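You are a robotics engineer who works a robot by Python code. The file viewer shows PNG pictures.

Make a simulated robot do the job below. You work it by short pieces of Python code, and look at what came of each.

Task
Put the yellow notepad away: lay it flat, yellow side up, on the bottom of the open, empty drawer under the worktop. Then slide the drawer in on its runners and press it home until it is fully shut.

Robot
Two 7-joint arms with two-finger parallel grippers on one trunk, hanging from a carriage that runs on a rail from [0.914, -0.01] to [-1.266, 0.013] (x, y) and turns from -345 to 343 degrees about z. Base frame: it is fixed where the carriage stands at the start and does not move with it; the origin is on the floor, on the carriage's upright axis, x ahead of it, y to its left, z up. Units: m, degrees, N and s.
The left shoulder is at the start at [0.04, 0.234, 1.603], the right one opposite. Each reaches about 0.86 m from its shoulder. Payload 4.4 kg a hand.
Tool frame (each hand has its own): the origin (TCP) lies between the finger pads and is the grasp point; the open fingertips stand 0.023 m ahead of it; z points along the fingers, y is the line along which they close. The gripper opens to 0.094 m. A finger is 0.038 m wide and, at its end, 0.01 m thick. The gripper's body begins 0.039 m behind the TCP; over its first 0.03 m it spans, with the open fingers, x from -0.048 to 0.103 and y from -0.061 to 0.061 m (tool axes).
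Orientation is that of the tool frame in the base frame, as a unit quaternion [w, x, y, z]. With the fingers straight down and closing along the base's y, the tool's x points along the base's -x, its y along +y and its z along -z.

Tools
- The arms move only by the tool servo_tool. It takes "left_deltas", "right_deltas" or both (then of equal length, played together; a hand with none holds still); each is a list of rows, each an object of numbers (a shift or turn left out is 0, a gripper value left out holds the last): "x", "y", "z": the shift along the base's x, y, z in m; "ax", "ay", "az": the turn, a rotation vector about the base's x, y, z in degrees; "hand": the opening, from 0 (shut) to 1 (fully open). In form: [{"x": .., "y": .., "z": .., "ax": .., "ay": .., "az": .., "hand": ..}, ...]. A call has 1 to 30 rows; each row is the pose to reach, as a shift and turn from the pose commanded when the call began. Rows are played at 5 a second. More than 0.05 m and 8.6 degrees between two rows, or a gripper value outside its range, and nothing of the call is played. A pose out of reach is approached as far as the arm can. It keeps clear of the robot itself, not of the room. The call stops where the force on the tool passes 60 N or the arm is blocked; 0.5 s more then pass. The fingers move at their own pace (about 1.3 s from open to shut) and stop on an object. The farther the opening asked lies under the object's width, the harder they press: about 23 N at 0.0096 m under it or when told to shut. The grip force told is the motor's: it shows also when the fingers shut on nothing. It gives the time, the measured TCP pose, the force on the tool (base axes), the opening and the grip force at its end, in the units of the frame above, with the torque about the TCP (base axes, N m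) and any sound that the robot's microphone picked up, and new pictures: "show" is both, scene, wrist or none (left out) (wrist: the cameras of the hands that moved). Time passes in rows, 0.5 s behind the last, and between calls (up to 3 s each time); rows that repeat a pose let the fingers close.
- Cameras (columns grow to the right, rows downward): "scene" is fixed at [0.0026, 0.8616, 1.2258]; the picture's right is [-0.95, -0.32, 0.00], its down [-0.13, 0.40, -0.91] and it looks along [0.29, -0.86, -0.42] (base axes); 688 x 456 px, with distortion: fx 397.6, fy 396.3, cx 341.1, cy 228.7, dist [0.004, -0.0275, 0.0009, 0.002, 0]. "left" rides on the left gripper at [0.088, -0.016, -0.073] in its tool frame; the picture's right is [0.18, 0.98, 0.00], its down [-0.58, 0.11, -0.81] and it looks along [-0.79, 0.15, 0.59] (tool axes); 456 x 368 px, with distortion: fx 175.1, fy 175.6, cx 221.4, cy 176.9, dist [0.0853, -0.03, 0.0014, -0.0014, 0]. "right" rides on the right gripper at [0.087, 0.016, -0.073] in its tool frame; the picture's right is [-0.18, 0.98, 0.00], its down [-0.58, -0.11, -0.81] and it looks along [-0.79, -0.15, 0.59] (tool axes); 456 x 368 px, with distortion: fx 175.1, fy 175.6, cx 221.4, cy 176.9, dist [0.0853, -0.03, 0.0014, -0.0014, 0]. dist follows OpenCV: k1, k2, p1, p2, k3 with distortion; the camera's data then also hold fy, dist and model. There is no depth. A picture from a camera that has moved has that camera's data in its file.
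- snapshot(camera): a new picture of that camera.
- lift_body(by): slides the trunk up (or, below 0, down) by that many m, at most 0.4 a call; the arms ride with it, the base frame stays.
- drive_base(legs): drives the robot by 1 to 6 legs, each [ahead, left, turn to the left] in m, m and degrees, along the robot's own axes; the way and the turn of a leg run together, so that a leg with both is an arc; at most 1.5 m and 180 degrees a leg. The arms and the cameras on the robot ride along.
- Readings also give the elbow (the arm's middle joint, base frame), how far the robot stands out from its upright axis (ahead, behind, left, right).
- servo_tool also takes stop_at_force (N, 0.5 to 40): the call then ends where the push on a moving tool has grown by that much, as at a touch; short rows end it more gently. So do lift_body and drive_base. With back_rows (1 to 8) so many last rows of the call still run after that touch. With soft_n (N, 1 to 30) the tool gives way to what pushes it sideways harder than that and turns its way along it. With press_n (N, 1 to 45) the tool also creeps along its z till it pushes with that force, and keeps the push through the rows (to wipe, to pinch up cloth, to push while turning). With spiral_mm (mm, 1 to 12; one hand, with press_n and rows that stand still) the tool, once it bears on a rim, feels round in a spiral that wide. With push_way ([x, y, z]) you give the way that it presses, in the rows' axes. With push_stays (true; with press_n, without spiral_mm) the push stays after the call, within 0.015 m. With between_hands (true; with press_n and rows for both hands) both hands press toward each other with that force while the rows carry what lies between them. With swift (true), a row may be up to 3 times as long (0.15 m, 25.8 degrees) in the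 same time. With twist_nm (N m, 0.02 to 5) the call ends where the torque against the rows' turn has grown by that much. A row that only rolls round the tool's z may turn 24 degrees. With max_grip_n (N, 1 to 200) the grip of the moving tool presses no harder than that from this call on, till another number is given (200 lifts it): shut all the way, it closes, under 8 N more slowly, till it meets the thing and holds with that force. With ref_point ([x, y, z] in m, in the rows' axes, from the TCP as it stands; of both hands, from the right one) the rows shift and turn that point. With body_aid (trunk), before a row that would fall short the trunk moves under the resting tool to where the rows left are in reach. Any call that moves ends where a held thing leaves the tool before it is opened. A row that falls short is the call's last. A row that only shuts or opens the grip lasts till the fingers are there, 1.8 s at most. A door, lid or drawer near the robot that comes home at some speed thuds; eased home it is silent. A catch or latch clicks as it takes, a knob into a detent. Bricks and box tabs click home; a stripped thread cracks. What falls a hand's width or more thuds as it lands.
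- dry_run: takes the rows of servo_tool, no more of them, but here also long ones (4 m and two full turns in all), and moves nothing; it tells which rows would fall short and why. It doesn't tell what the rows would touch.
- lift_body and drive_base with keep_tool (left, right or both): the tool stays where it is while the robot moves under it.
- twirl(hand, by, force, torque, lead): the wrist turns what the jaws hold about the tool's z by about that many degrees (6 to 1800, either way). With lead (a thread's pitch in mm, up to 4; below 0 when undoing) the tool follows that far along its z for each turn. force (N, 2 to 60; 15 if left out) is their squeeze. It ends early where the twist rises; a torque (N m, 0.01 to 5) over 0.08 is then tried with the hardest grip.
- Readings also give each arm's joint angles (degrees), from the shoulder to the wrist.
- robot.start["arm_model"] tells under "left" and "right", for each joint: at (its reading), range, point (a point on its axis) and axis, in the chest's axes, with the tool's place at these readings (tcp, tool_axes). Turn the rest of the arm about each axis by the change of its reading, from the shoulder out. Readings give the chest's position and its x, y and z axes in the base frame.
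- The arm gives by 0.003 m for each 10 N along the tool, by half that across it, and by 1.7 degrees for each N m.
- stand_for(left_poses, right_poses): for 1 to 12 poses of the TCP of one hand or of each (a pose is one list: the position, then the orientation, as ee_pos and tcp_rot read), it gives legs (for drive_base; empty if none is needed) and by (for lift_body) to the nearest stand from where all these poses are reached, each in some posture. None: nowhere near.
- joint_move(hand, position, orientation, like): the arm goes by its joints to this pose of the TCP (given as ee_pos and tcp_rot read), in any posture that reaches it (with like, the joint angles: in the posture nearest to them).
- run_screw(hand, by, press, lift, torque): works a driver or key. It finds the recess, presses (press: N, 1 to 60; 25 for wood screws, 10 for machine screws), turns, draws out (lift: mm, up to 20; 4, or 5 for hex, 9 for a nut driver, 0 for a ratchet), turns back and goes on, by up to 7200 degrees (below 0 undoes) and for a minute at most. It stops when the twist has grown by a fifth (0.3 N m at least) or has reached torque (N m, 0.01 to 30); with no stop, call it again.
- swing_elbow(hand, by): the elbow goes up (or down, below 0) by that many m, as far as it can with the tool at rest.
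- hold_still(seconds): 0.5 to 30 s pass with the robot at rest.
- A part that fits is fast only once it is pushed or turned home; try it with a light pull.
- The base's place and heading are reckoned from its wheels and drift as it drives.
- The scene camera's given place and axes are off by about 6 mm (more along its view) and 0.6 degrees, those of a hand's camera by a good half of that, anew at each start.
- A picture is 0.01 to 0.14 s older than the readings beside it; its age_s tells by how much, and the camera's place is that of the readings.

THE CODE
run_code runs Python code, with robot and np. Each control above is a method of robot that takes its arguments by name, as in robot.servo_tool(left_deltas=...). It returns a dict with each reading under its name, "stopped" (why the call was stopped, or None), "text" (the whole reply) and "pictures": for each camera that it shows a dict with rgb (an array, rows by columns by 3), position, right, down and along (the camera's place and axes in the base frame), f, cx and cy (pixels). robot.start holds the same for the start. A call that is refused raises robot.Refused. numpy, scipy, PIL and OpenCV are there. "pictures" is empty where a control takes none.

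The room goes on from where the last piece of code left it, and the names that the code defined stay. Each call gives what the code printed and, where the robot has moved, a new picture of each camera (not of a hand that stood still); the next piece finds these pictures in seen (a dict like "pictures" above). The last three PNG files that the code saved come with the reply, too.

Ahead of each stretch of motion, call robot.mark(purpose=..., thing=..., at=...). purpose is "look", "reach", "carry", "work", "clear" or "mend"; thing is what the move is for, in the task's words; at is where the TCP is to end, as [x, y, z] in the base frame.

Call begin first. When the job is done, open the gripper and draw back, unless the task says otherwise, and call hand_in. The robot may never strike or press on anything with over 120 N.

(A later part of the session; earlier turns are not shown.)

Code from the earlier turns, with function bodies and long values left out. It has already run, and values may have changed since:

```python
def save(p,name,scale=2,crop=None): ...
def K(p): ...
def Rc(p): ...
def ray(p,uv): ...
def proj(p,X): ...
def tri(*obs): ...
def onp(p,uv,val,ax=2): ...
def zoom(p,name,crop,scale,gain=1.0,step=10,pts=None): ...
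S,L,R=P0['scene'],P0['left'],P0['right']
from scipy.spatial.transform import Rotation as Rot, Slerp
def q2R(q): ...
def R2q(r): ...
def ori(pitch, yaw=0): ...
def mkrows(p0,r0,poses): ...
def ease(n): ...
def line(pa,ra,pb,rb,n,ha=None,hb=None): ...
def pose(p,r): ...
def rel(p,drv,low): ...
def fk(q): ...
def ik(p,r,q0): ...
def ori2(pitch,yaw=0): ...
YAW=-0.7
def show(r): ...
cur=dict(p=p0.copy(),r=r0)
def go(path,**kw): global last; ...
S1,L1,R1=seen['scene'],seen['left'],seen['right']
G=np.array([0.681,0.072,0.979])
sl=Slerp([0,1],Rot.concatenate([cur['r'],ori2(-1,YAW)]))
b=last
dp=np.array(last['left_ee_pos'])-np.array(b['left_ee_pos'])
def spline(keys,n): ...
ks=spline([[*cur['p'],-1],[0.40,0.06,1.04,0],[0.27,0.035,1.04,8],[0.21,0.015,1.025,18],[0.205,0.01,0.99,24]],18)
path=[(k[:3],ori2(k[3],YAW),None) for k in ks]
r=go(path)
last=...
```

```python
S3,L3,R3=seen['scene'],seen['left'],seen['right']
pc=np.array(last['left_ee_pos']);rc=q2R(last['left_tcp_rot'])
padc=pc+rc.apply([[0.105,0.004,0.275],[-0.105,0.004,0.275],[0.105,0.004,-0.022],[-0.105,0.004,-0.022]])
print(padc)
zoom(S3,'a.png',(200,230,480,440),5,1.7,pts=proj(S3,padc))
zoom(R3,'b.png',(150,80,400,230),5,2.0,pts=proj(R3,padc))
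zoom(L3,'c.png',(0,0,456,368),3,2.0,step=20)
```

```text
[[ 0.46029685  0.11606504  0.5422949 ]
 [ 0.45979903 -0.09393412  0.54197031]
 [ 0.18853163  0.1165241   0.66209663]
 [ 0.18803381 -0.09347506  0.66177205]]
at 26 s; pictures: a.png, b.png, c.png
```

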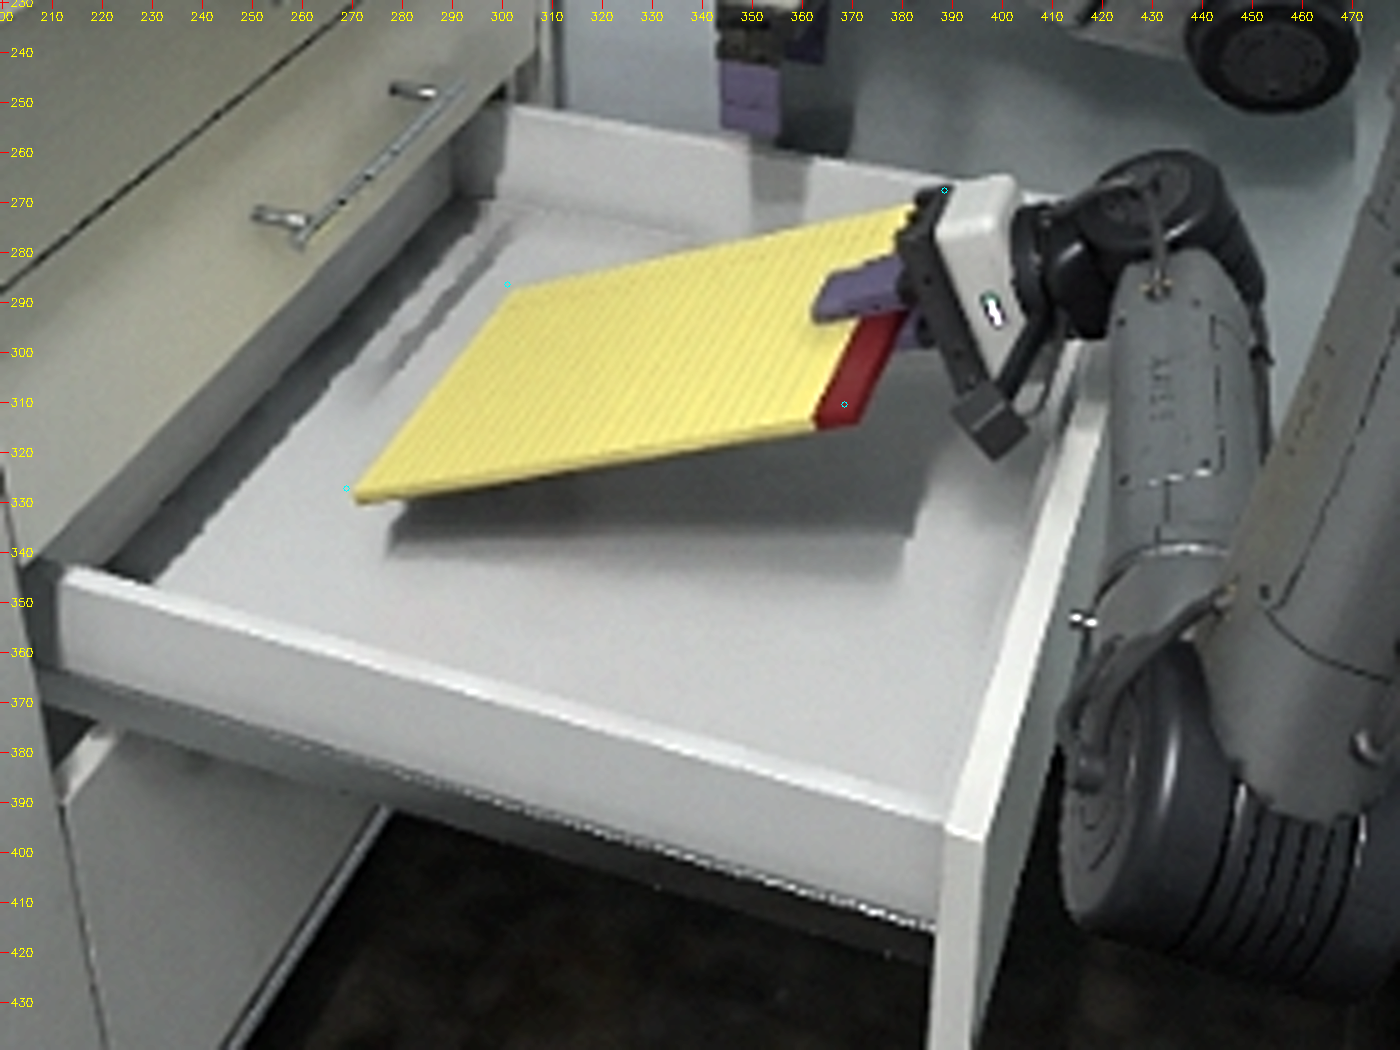

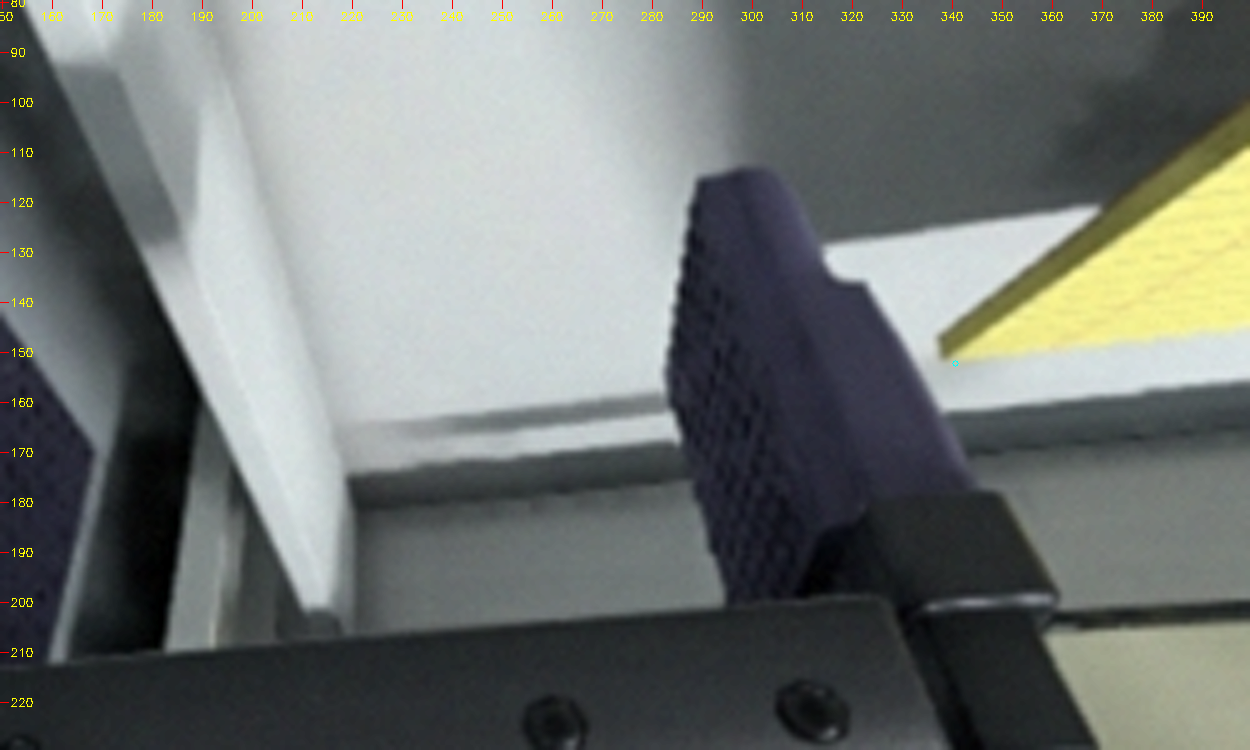

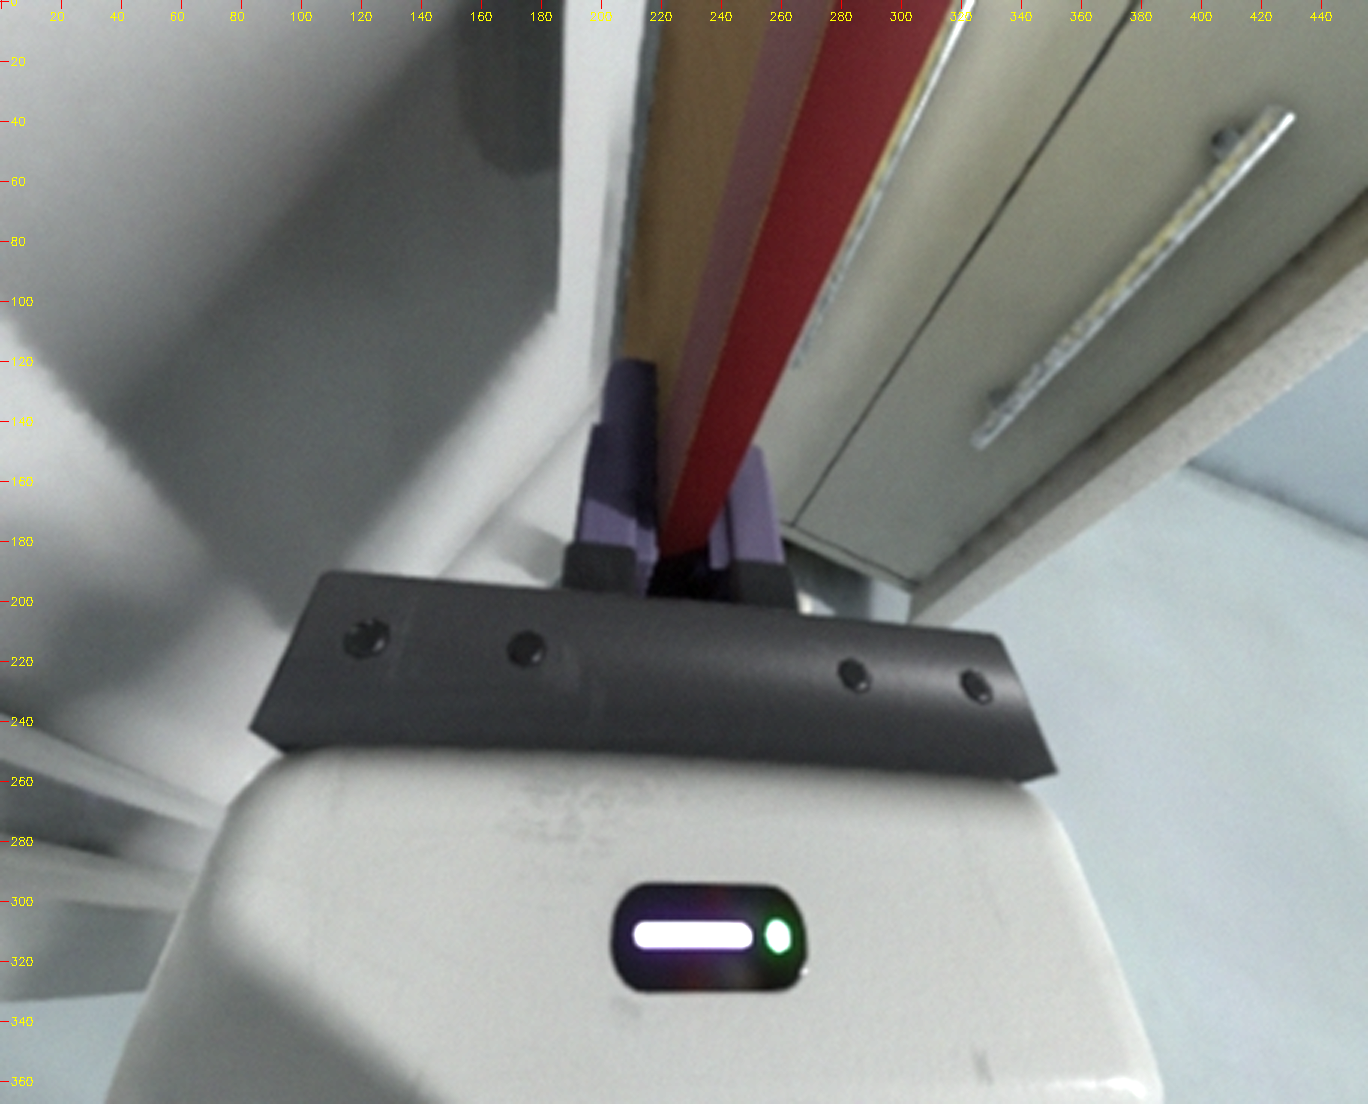

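```python
print('rear floor corner',tri((S3,(290,269)),(R3,(220.5,182))))
print('shadow corner',tri((S3,(299,269.5)),(R3,(219,174.5))))
print('side top at shadow',tri((S3,(301,251.8)),(R3,(216,201))))
print('pad far -y top',tri((S3,(302,287)),(R3,(338.3,151.8))))
print('floor/back line',[onp(R3,uv,0.475) for uv in [(220.5,182),(285,175.5),(350,169),(398,165)]],[onp(S3,uv,0.475) for uv in [(290,269),(255,306),(221,342)]])
print('floor/side line',[onp(R3,uv,0.475) for uv in [(220.5,182),(210,141),(198,101)]],[onp(S,uv,0.475) for uv in [(290,269),(417,291)]],[onp(L3,uv,0.475) for uv in [(146,189),(195,138)]])
print('front1/2 corner',tri((L3,(264,175)),(S,(305.7,202)),(R,(194.5,52.5)),(R1,(185.3,98.7))))
```

```text
rear floor corner (array([ 0.5981, -0.2928,  0.4712]), [0.0032, 0.0032])
shadow corner (array([ 0.5593, -0.2892,  0.4778]), [0.0026, 0.0026])
side top at shadow (array([ 0.5488, -0.2926,  0.5517]), [0.0022, 0.0022])
pad far -y top (array([ 0.4587, -0.0964,  0.5401]), [0.0014, 0.0014])
floor/back line [array([ 0.598 , -0.2934,  0.475 ]), array([ 0.5988, -0.1404,  0.475 ]), array([ 0.5992, -0.0069,  0.475 ]), array([0.6022, 0.0823, 0.475 ])] [array([ 0.5914, -0.2823,  0.475 ]), array([ 0.597, -0.037,  0.475]), array([0.601 , 0.1429, 0.475 ])]
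floor/side line [array([ 0.598 , -0.2934,  0.475 ]), array([ 0.4632, -0.2879,  0.475 ]), array([ 0.3845, -0.2873,  0.475 ])] [array([ 0.5914, -0.2823,  0.475 ]), array([ 0.1244, -0.2882,  0.475 ])] [array([ 0.2935, -0.282 ,  0.475 ]), array([ 0.5313, -0.301 ,  0.475 ])]
front1/2 corner (array([ 0.5425, -0.3366,  0.7287]), [0.001, 0.0019, 0.0006, 0.0014])
at 26 s; pictures: none, as the robot has not moved
```

```python
robot.mark(purpose='carry',thing='yellow notepad',at=[0.295,0.01,0.59])
ks=spline([[*cur['p'],24],[0.26,0.01,0.635,24],[0.29,0.01,0.615,24],[0.295,0.01,0.602,24]],8)
r=go([(k[:3],ori2(k[3],YAW),None) for k in ks]); show(r)
if r['stopped'] is None and r['left_torque'][1]>0.25:
    r=go([(np.array([0.295,0.01,z]),cur['r'],None) for z in np.linspace(0.599,0.584,6)],stop_at_force=1.5,show='both'); show(r)
pc=np.array(last['left_ee_pos']);rc=q2R(last['left_tcp_rot'])
print('far bottom edge',pc+rc.apply([0,-0.004,0.275]))
```

```text
stopped None
time_s 28.3
left_ee_pos [0.2946, 0.01, 0.6038]
left_force [-0.2, 0.5, -3.9]
left_torque [-0.02, 0.42, 0.05]
left_grip_width 0.0078
left_gripper_force 23.2
left_joint angles [18.1, 17.0, -73.6, 100.3, -43.0, -73.5, -7.0]
left_elbow [0.0366, 0.3191, 0.7018]
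right_ee_pos [0.3338, -0.2442, 0.6499]
right_elbow [0.0328, -0.3189, 0.7017]
right_force [0.0, -0.2, -0.7]
chest position [-0.1226, 0.0016, 1.0476]
robot x, y, heading [-0.1215, 0.0047, 0.1]
tool axes [[0.006, 1.0, 0.002], [0.406, -0.004, 0.914], [0.914, -0.004, -0.406]]
EXTRA left joints allow a turn about the tool's z of [230.0, -190.0]
stopped stopped in row 6 (left hand): the force on the tool changed by as much as was asked; the commanded pose now lies on the row's line, as far along as the tool got
time_s 30.0
left_ee_pos [0.2963, 0.0108, 0.5901]
left_force [0.8, 0.0, -3.0]
left_torque [-0.08, 0.18, -0.02]
left_grip_width 0.0078
left_gripper_force 23.3
left_joint angles [17.7, 16.6, -73.7, 97.9, -44.4, -71.9, -5.0]
left_elbow [0.0368, 0.3144, 0.6994]
right_ee_pos [0.334, -0.2442, 0.6498]
right_elbow [0.0328, -0.3189, 0.7017]
right_force [0.6, 0.1, -0.4]
chest position [-0.1224, 0.0016, 1.0475]
robot x, y, heading [-0.1215, 0.0047, 0.1]
tool axes [[0.004, 1.0, 0.001], [0.403, -0.003, 0.915], [0.915, -0.004, -0.403]]
EXTRA left joints allow a turn about the tool's z of [230.0, -190.0]
EXTRA stopped in row 6 (left hand) the force on the tool changed by as much as was asked; the commanded pose now lies on the row's line, as far along as the tool got
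far bottom edge [0.54636662 0.00984837 0.47561514]
at 30 s; pictures: scene, left
```

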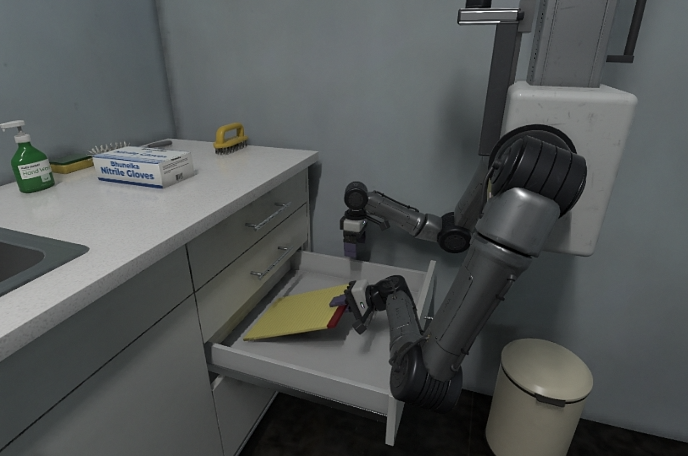

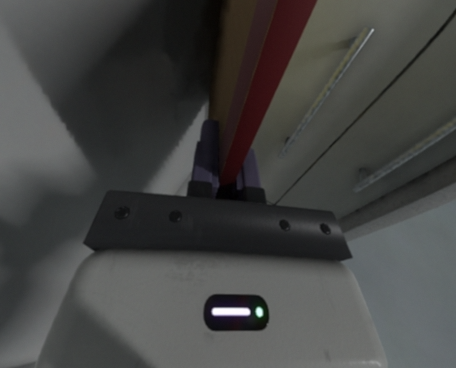

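```python
cur['p']=np.array([0.2955,0.0103,0.5892]);cur['r']=ori2(24,YAW)
F=np.array([0.5455,0.0103,0.475])
def tcp_for(phi,th,w,d=0.045):
    ph,t=np.radians([phi,th])
    E=F+0.297*np.array([-np.cos(ph),0,np.sin(ph)])
    return E+(d-0.023)*np.array([np.cos(t),0,-np.sin(t)])+w*np.array([np.sin(t),0,np.cos(t)])
print(tcp_for(21.4,24,0.015),cur['p'])
off=cur['p']-tcp_for(21.4,24,0.015)
path=[(cur['p'].copy(),cur['r'],0.03/0.094)]
for s in ease(13):
    th=24+26*s; phi=21.4+(8.9-21.4)*s; w=0.015+0.021*s
    path.append((tcp_for(phi,th,w)+off*(1-s),ori2(th,YAW),2*(0.015+0.021*min(1,s+0.1))/0.094))
pe,re,_=path[-1]
print('end',pe,'tip outer',pe+re.apply([0,-0.046,0.023]))
d=robot.dry_run(left_deltas=mkrows(cur['p'],cur['r'],path))['text'];print(d)
if d.startswith('every') and np.linalg.norm(off)<0.003:
    robot.mark(purpose='carry',thing='yellow notepad',at=pe.round(3).tolist())
    r=go(path,show='both'); show(r)
    pc=np.array(last['left_ee_pos']);rc=q2R(last['left_tcp_rot'])
    print('tip outer',pc+rc.apply([0,-last['left_grip_width']/2-0.01,0.023]))
    zoom(r['pictures']['scene'],'a.png',(200,240,460,420),5,1.7)
    zoom(r['pictures']['left'],'b.png',(60,0,400,260),3,2.2,step=20)
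    zoom(robot.snapshot(camera='right')['pictures']['right'],'c.png',(256,0,456,220),4,2.0,step=20)
```

```text
[0.29517547 0.0103     0.58812338] [0.2955 0.0103 0.5892]
end [0.29379485 0.0103     0.52723636] tip outer [0.27334244 0.01054989 0.48004911]
every row is in reach
stopped None
time_s 34.1
left_ee_pos [0.2944, 0.0107, 0.5284]
left_force [-0.5, -0.1, -3.0]
left_torque [-0.08, -0.09, 0.05]
left_grip_width 0.0732
left_gripper_force 0.0
left_joint angles [18.7, 14.2, -68.6, 92.3, -15.8, -71.8, -17.1]
left_elbow [0.0445, 0.3018, 0.7004]
right_ee_pos [0.3339, -0.2442, 0.6498]
right_elbow [0.0328, -0.3189, 0.7017]
right_force [0.6, 0.9, -0.7]
chest position [-0.1225, 0.0016, 1.0476]
robot x, y, heading [-0.1215, 0.0047, 0.1]
tool axes [[0.007, 1.0, 0.007], [0.763, -0.009, 0.646], [0.646, 0.001, -0.763]]
EXTRA left joints allow a turn about the tool's z of [220.0, -130.0]
tip outer [0.27371875 0.01116363 0.48072788]
at 34 s; pictures: scene, left, a.png, b.png, c.png
```

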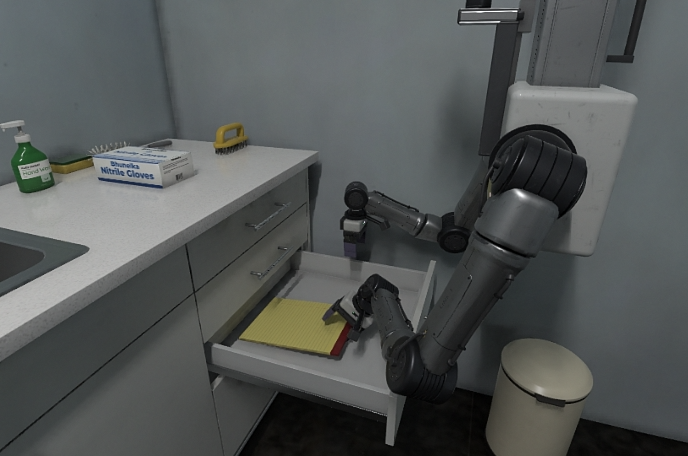

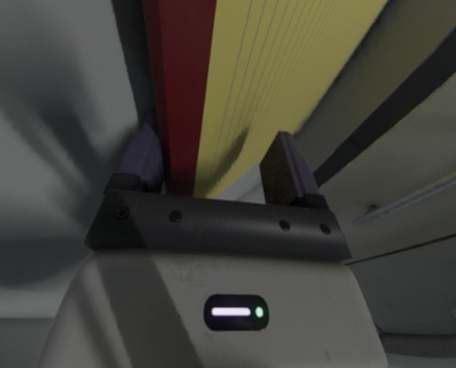

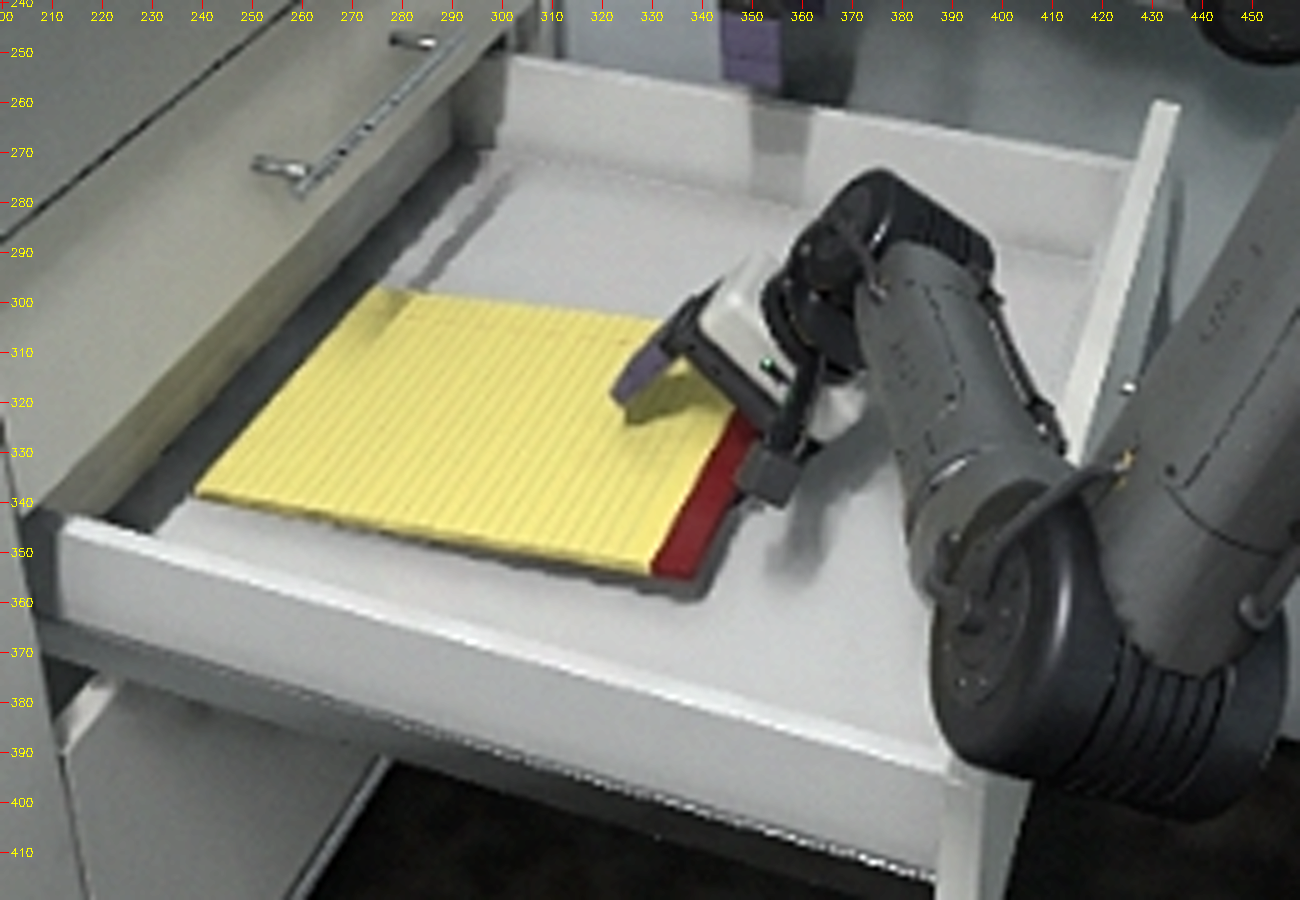

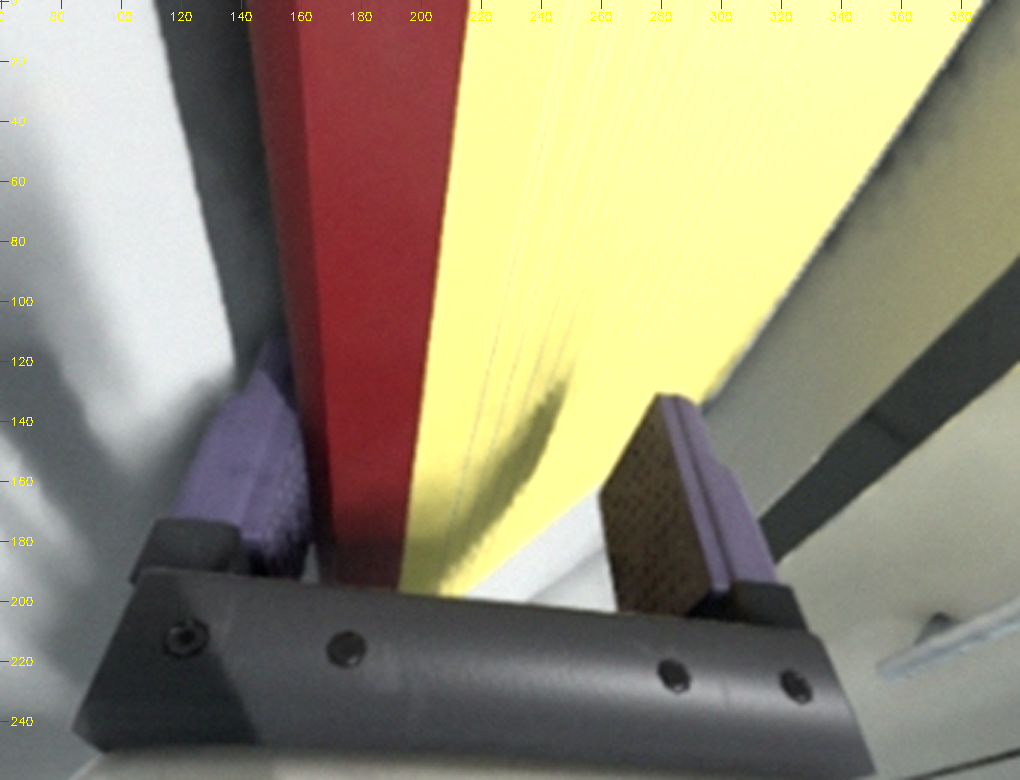

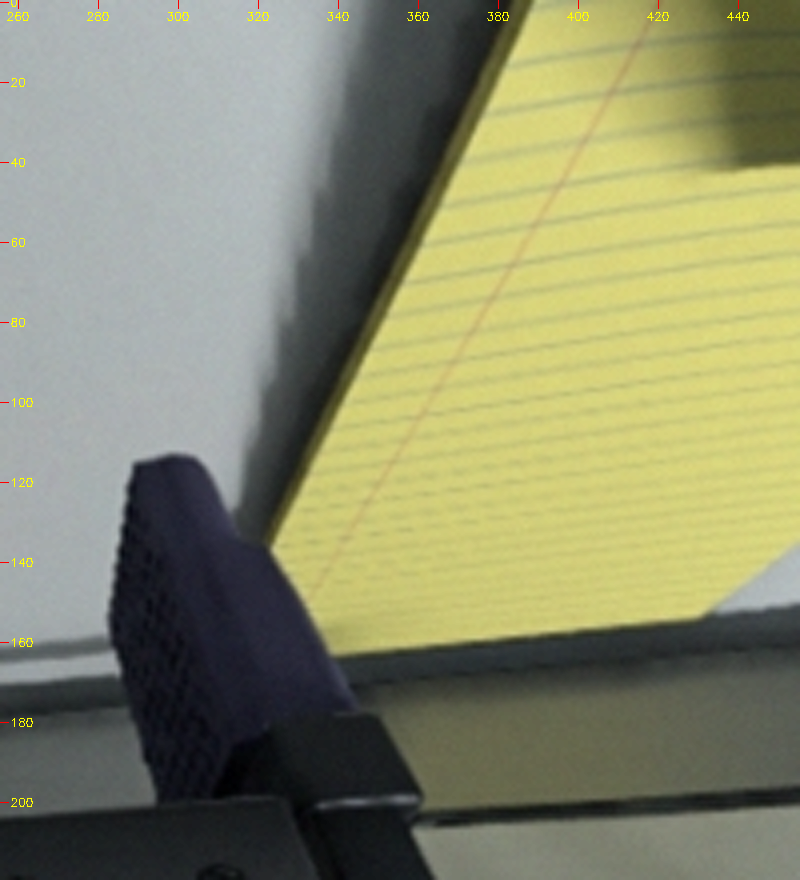

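```python
T=cur['p']+[-0.045,0,-0.0025]
robot.mark(purpose='clear',thing='yellow notepad',at=T.round(3).tolist())
pa=cur['p'].copy()
r=go([(pa+np.array([-0.045*s,0,-0.0025*min(1,4*s)]),cur['r'],None) for s in ease(9)],show='both'); show(r)
zoom(r['pictures']['scene'],'a.png',(200,240,460,420),5,1.7)
zoom(r['pictures']['left'],'b.png',(60,0,400,260),3,2.0,step=20)
```

```text
stopped None
time_s 36.8
left_ee_pos [0.2505, 0.0119, 0.5253]
left_force [-0.1, 0.3, 0.3]
left_torque [0.04, -0.02, 0.01]
left_grip_width 0.0727
left_gripper_force 0.0
left_joint angles [15.2, 15.8, -71.2, 97.1, -19.4, -74.8, -14.5]
left_elbow [0.0206, 0.3108, 0.6954]
right_ee_pos [0.3343, -0.2443, 0.6499]
right_elbow [0.0328, -0.3189, 0.7017]
right_force [1.0, -0.2, 0.6]
chest position [-0.1223, 0.0016, 1.0473]
robot x, y, heading [-0.1215, 0.0047, 0.1]
tool axes [[0.007, 1.0, 0.007], [0.765, -0.009, 0.644], [0.644, 0.001, -0.765]]
EXTRA left joints allow a turn about the tool's z of [220.0, -140.0]
at 37 s; pictures: scene, left, a.png, b.png
```

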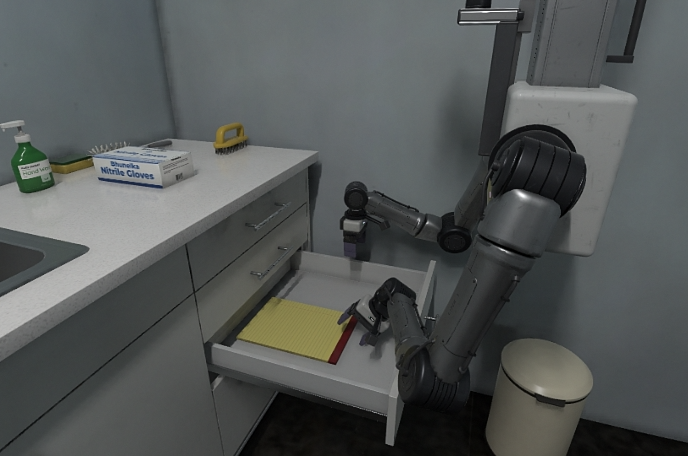

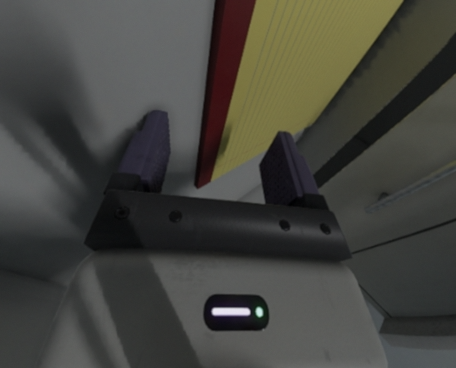

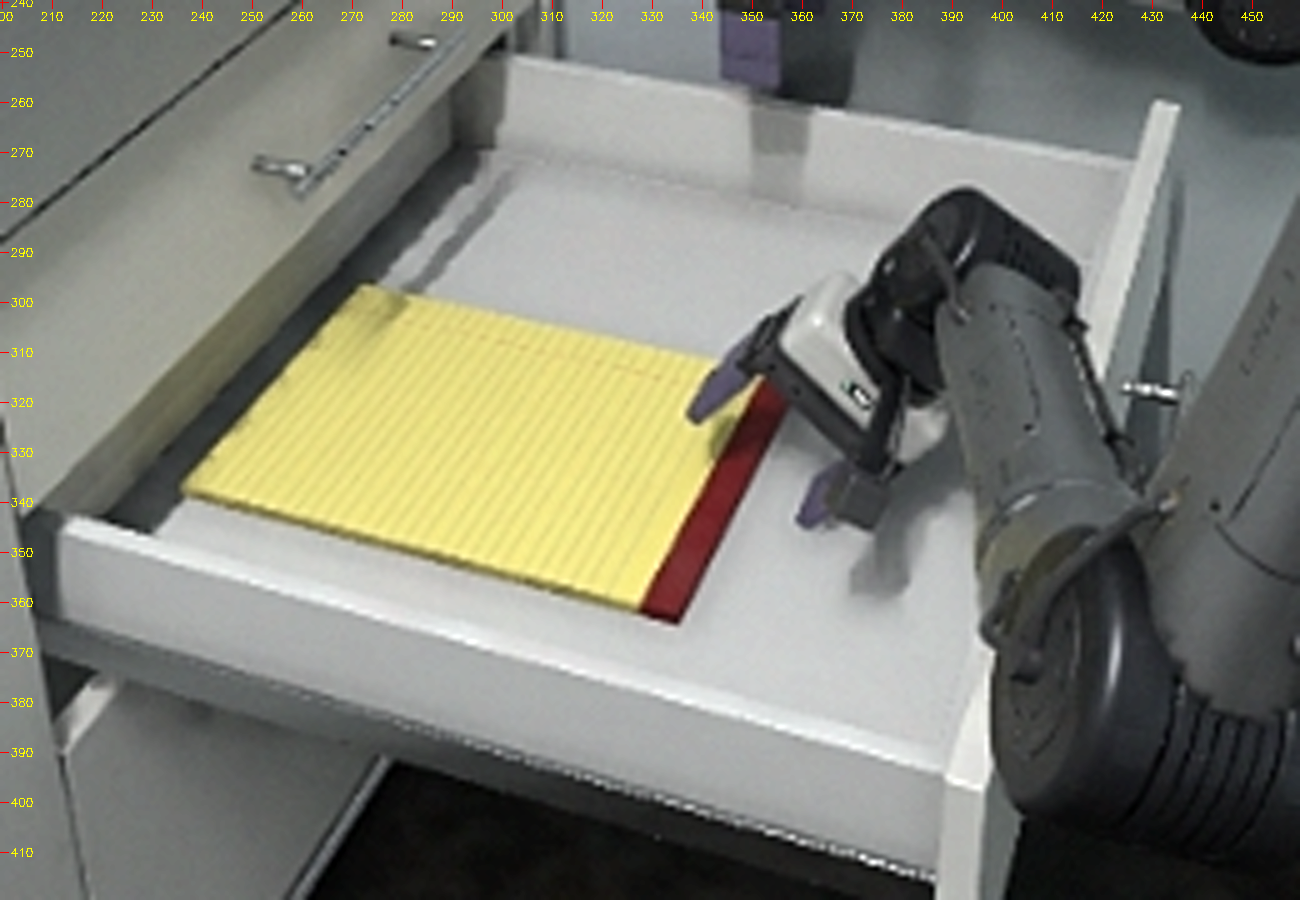

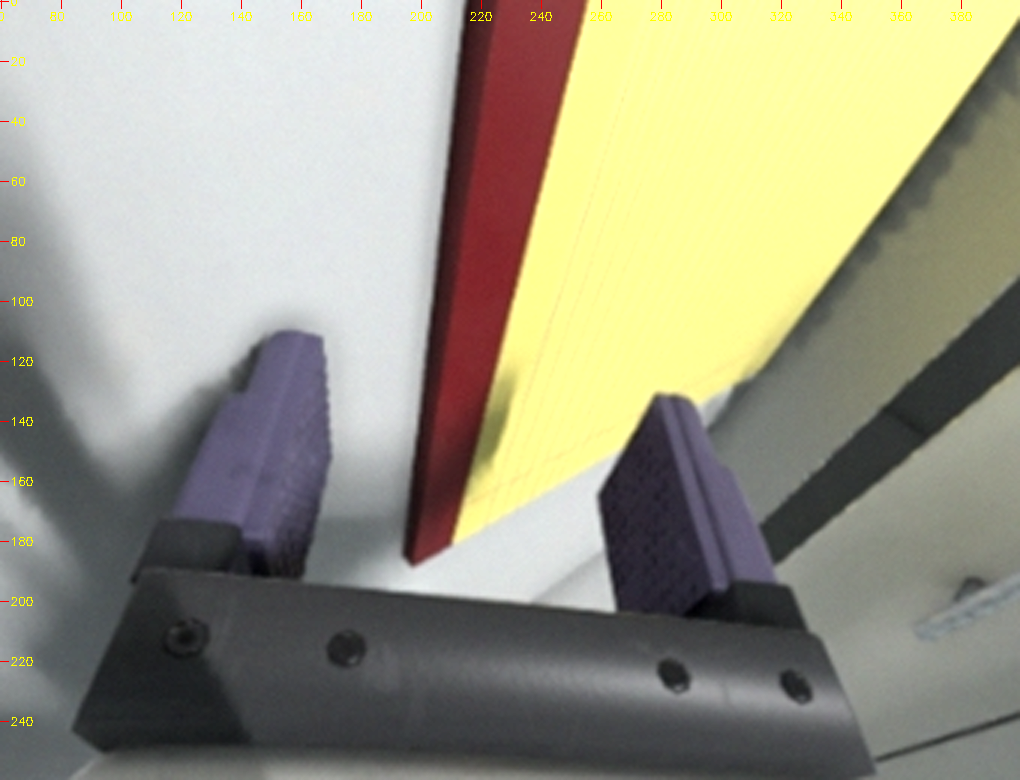

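```python
ks=spline([[*cur['p'],50],[0.225,0.01,0.585,49],[0.16,0.007,0.635,45],[0.07,0.003,0.635,39],[0.028,0.0,0.595,34],[0.03,0.0,0.545,32]],20)
h0=0.072/0.094
path=[(k[:3],ori2(k[3],YAW),h0*float(np.clip(1-(i-2)/9,0,1))) for i,k in enumerate(ks)]
test=path+[(np.array([x,-0.0105*x,0.545]),ori2(32,YAW),0) for x in (0.1,0.2,0.3,0.4,0.5,0.54)]
d=robot.dry_run(left_deltas=mkrows(cur['p'],cur['r'],test))['text'];print(d)
if d.startswith('every'):
    robot.mark(purpose='reach',thing='drawer',at=[0.03,0.0,0.545])
    r=go(path,show='both'); show(r)
    zoom(r['pictures']['scene'],'a.png',(300,220,600,456),4,1.7,step=20)
    zoom(r['pictures']['left'],'b.png',(60,0,400,260),3,2.0,step=20)
```

```text
every row is in reach
stopped None
time_s 41.3
left_ee_pos [0.0302, 0.0014, 0.5447]
left_force [-0.5, 0.2, -0.5]
left_torque [-0.01, 0.0, -0.01]
left_grip_width 0.0001
left_gripper_force 17.0
left_joint angles [-0.7, 18.5, -93.2, 105.0, -59.5, -90.3, 4.2]
left_elbow [-0.0874, 0.3233, 0.6834]
right_ee_pos [0.3342, -0.2443, 0.6499]
right_elbow [0.0362, -0.3166, 0.7016]
right_force [-0.1, 0.4, -0.2]
chest position [-0.1223, 0.0015, 1.0478]
robot x, y, heading [-0.1215, 0.0047, 0.1]
tool axes [[0.007, 1.0, -0.001], [0.531, -0.003, 0.847], [0.847, -0.006, -0.531]]
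EXTRA left joints allow a turn about the tool's z of [200.0, -180.0]
at 41 s; pictures: scene, left, a.png, b.png
```

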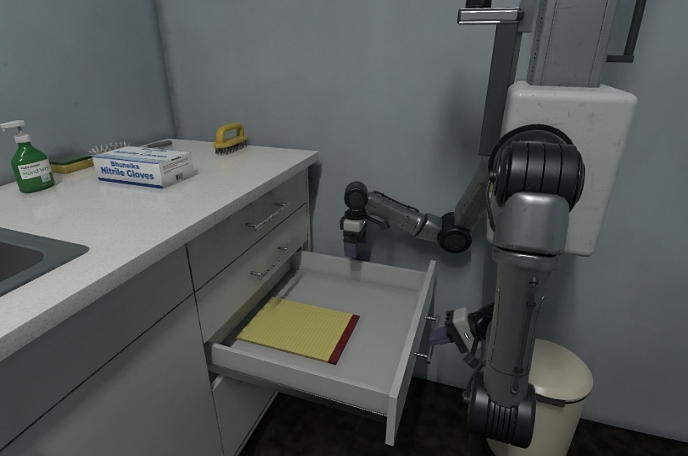

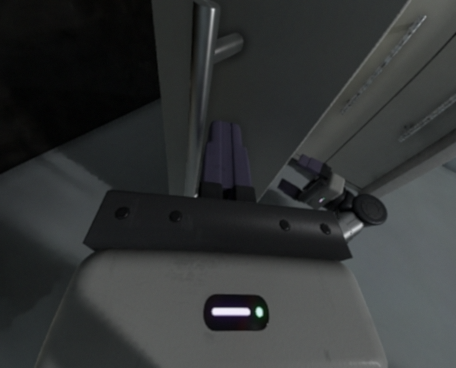

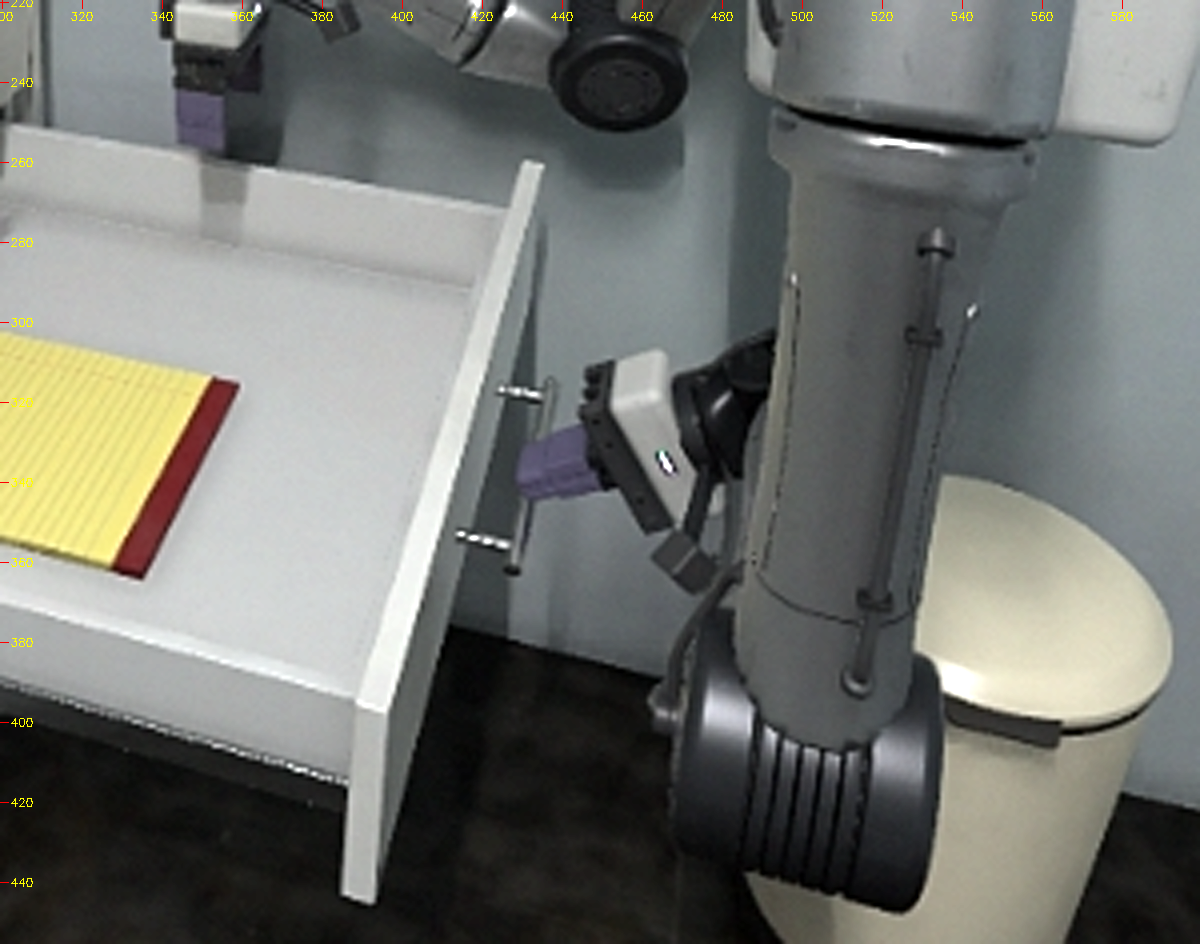

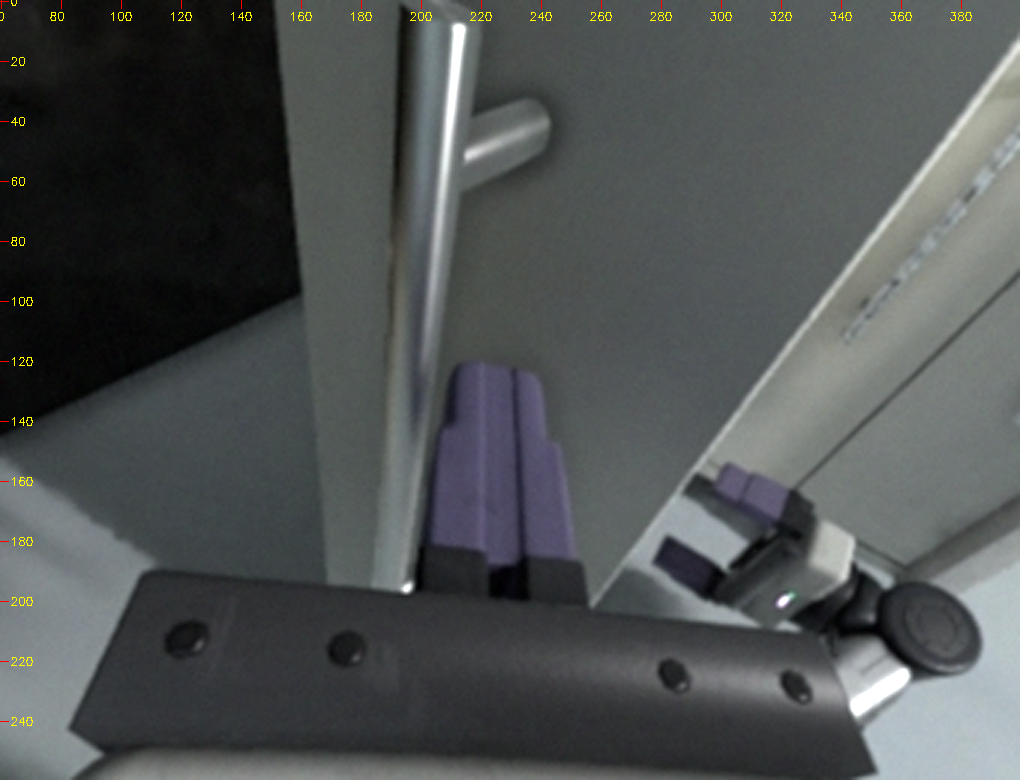

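```python
L5=seen['left']
print('post base',tri((L5,(238,41)),(S,(414,353))))
v=np.r_[0.008,0.008,0.007,0.007,0.007,0.009,0.012,0.016,[0.02]*15,0.018,0.015,0.012,0.01,0.008,0.006,0.005]
xs=0.03+np.cumsum(v)*(0.478-0.03)/v.sum()
robot.mark(purpose='work',thing='drawer',at=[0.52,-0.005,0.545])
r=go([(np.array([x,-0.0105*(x-0.03),0.545]),cur['r'],None) for x in xs],show='both'); show(r)
zoom(r['pictures']['scene'],'a.png',(170,200,400,440),4,1.9,step=20)
```

```text
post base (array([0.0813, 0.0534, 0.5143]), [0.0024, 0.0024])
stopped None
time_s 47.7
left_ee_pos [0.4755, -0.0047, 0.5462]
left_force [-4.2, -1.5, -1.0]
left_torque [0.02, 0.05, -0.08]
left_grip_width 0.0001
left_gripper_force 18.1
left_joint angles [36.5, 3.8, -71.9, 59.2, -24.4, -50.8, -3.9]
left_elbow [0.149, 0.2316, 0.7502]
right_ee_pos [0.3324, -0.2449, 0.6485]
right_elbow [0.0345, -0.3157, 0.6993]
right_force [-0.3, -0.5, 0.3]
chest position [-0.1234, 0.0024, 1.0478]
robot x, y, heading [-0.1215, 0.0047, 0.1]
tool axes [[0.01, 1.0, -0.001], [0.535, -0.005, 0.845], [0.844, -0.009, -0.536]]
EXTRA left joints allow a turn about the tool's z of [220.0, -130.0]
at 48 s; pictures: scene, left, a.png
```

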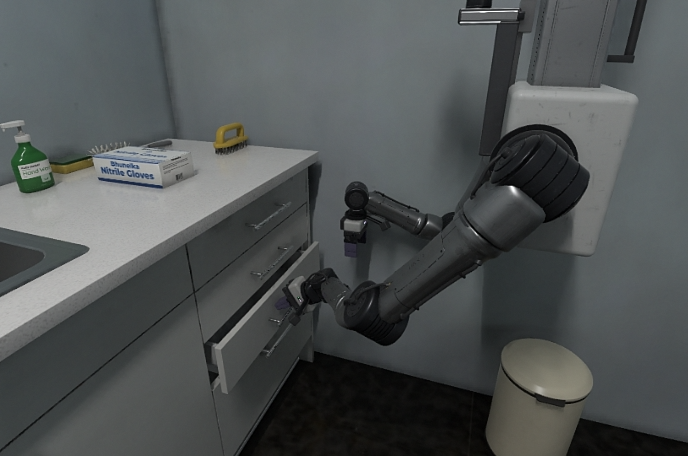

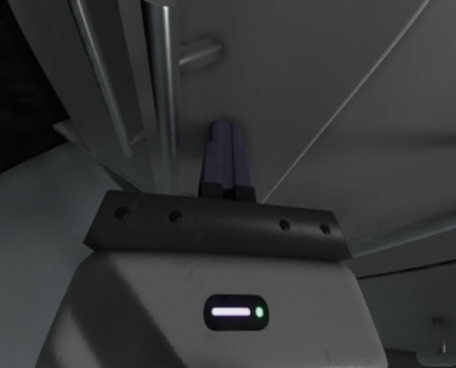

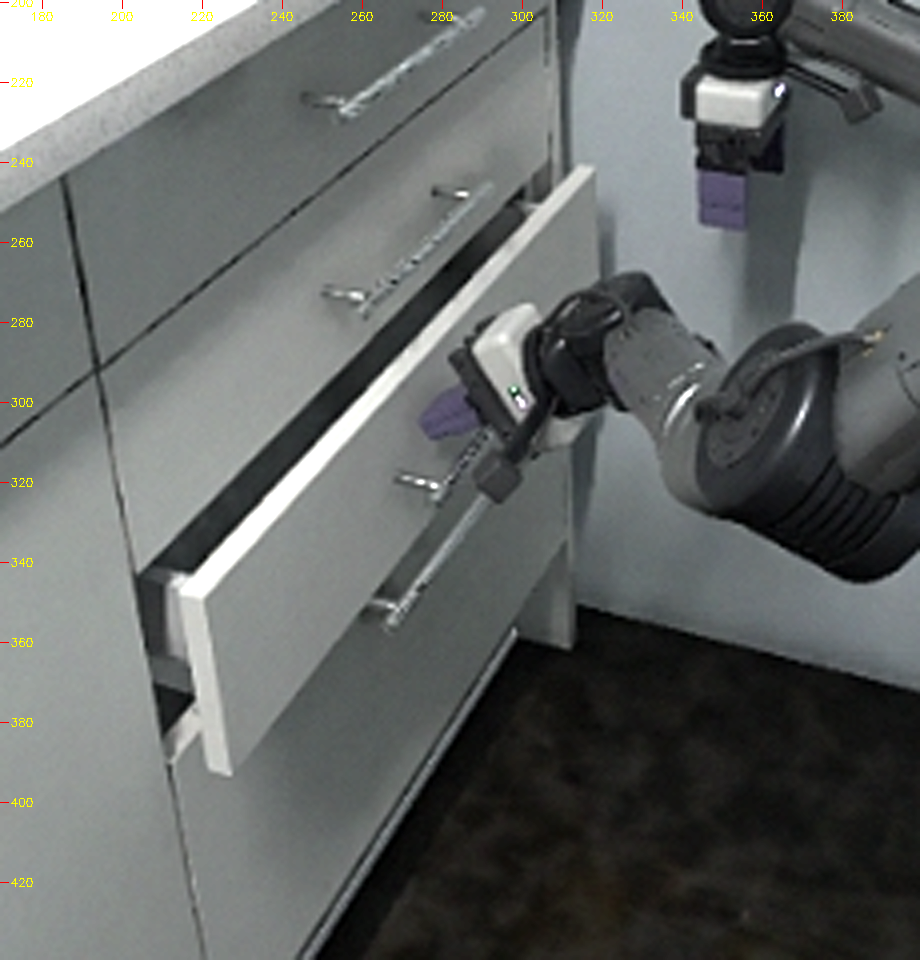

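```python
xs=np.r_[np.arange(0.483,0.5101,0.0045),np.arange(0.513,0.5375,0.003)]
r=go([(np.array([x,-0.0105*(x-0.03),0.545]),cur['r'],None) for x in xs],stop_at_force=20,show='both'); show(r)
print(r['text'])
zoom(r['pictures']['scene'],'a.png',(170,200,400,440),5,1.9,step=20)
zoom(r['pictures']['left'],'b.png',(0,0,456,260),3,2.2,step=20)
```

```text
stopped stopped in row 15 (left hand): the force on the tool changed by as much as was asked; the commanded pose now lies on the row's line, as far along as the tool got
time_s 51.2
left_ee_pos [0.5204, -0.0054, 0.5453]
left_force [-8.9, 2.6, 3.7]
left_torque [0.03, -0.03, -0.05]
left_grip_width 0.0001
left_gripper_force 18.0
left_joint angles [41.0, -1.5, -70.4, 45.2, -24.2, -42.8, -2.9]
left_elbow [0.169, 0.1992, 0.7699]
right_ee_pos [0.3315, -0.2432, 0.6487]
right_elbow [0.0345, -0.3157, 0.6993]
right_force [-0.2, -0.1, 0.7]
chest position [-0.1236, 0.0015, 1.0479]
robot x, y, heading [-0.1214, 0.0047, 0.1]
tool axes [[0.008, 1.0, 0.003], [0.531, -0.007, 0.847], [0.847, -0.005, -0.531]]
EXTRA left joints allow a turn about the tool's z of [210.0, -150.0]
EXTRA heard click
EXTRA stopped in row 15 (left hand) the force on the tool changed by as much as was asked; the commanded pose now lies on the row's line, as far along as the tool got
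time_s: 51.2
left_ee_pos: [0.5204, -0.0054, 0.5453]
left_tcp_rot: [0.343, 0.622, 0.616, 0.342]
left_force: [-8.9, 2.6, 3.7]
left_torque: [0.03, -0.03, -0.05]
left_grip_width: 0.0001
left_gripper_force: 18.0
left_joint angles: [41.0, -1.5, -70.4, 45.2, -24.2, -42.8, -2.9]
left_elbow: [0.169, 0.1992, 0.7699]
right_ee_pos: [0.3315, -0.2432, 0.6487]
right_tcp_rot: [0.0, -0.002, 1.0, 0.0]
right_force: [-0.2, -0.1, 0.7]
right_torque: [-0.02, 0.01, -0.02]
right_grip_width: 0.0939
right_gripper_force: 0.1
right_joint angles: [13.6, 14.0, -10.7, 104.9, 17.6, -115.1, 15.2]
right_elbow: [0.0345, -0.3157, 0.6993]
left joints allow a turn about the tool's z of: [210.0, -150.0]
trunk travel left (down, up): [-0.185, 0.585]
robot x, y, heading: [-0.1214, 0.0047, 0.1]
stands out: [0.666, 0.094, 0.298, 0.385]
chest position: [-0.1236, 0.0015, 1.0479]
chest axes: [[1.0, 0.0049, -0.0016], [-0.0049, 1.0, 0.0003], [0.0016, -0.0003, 1.0]]
heard: click
stopped in row 15 (left hand): the force on the tool changed by as much as was asked; the commanded pose now lies on the row's line, as far along as the tool got
at 51 s; pictures: scene, left, a.png, b.png
```

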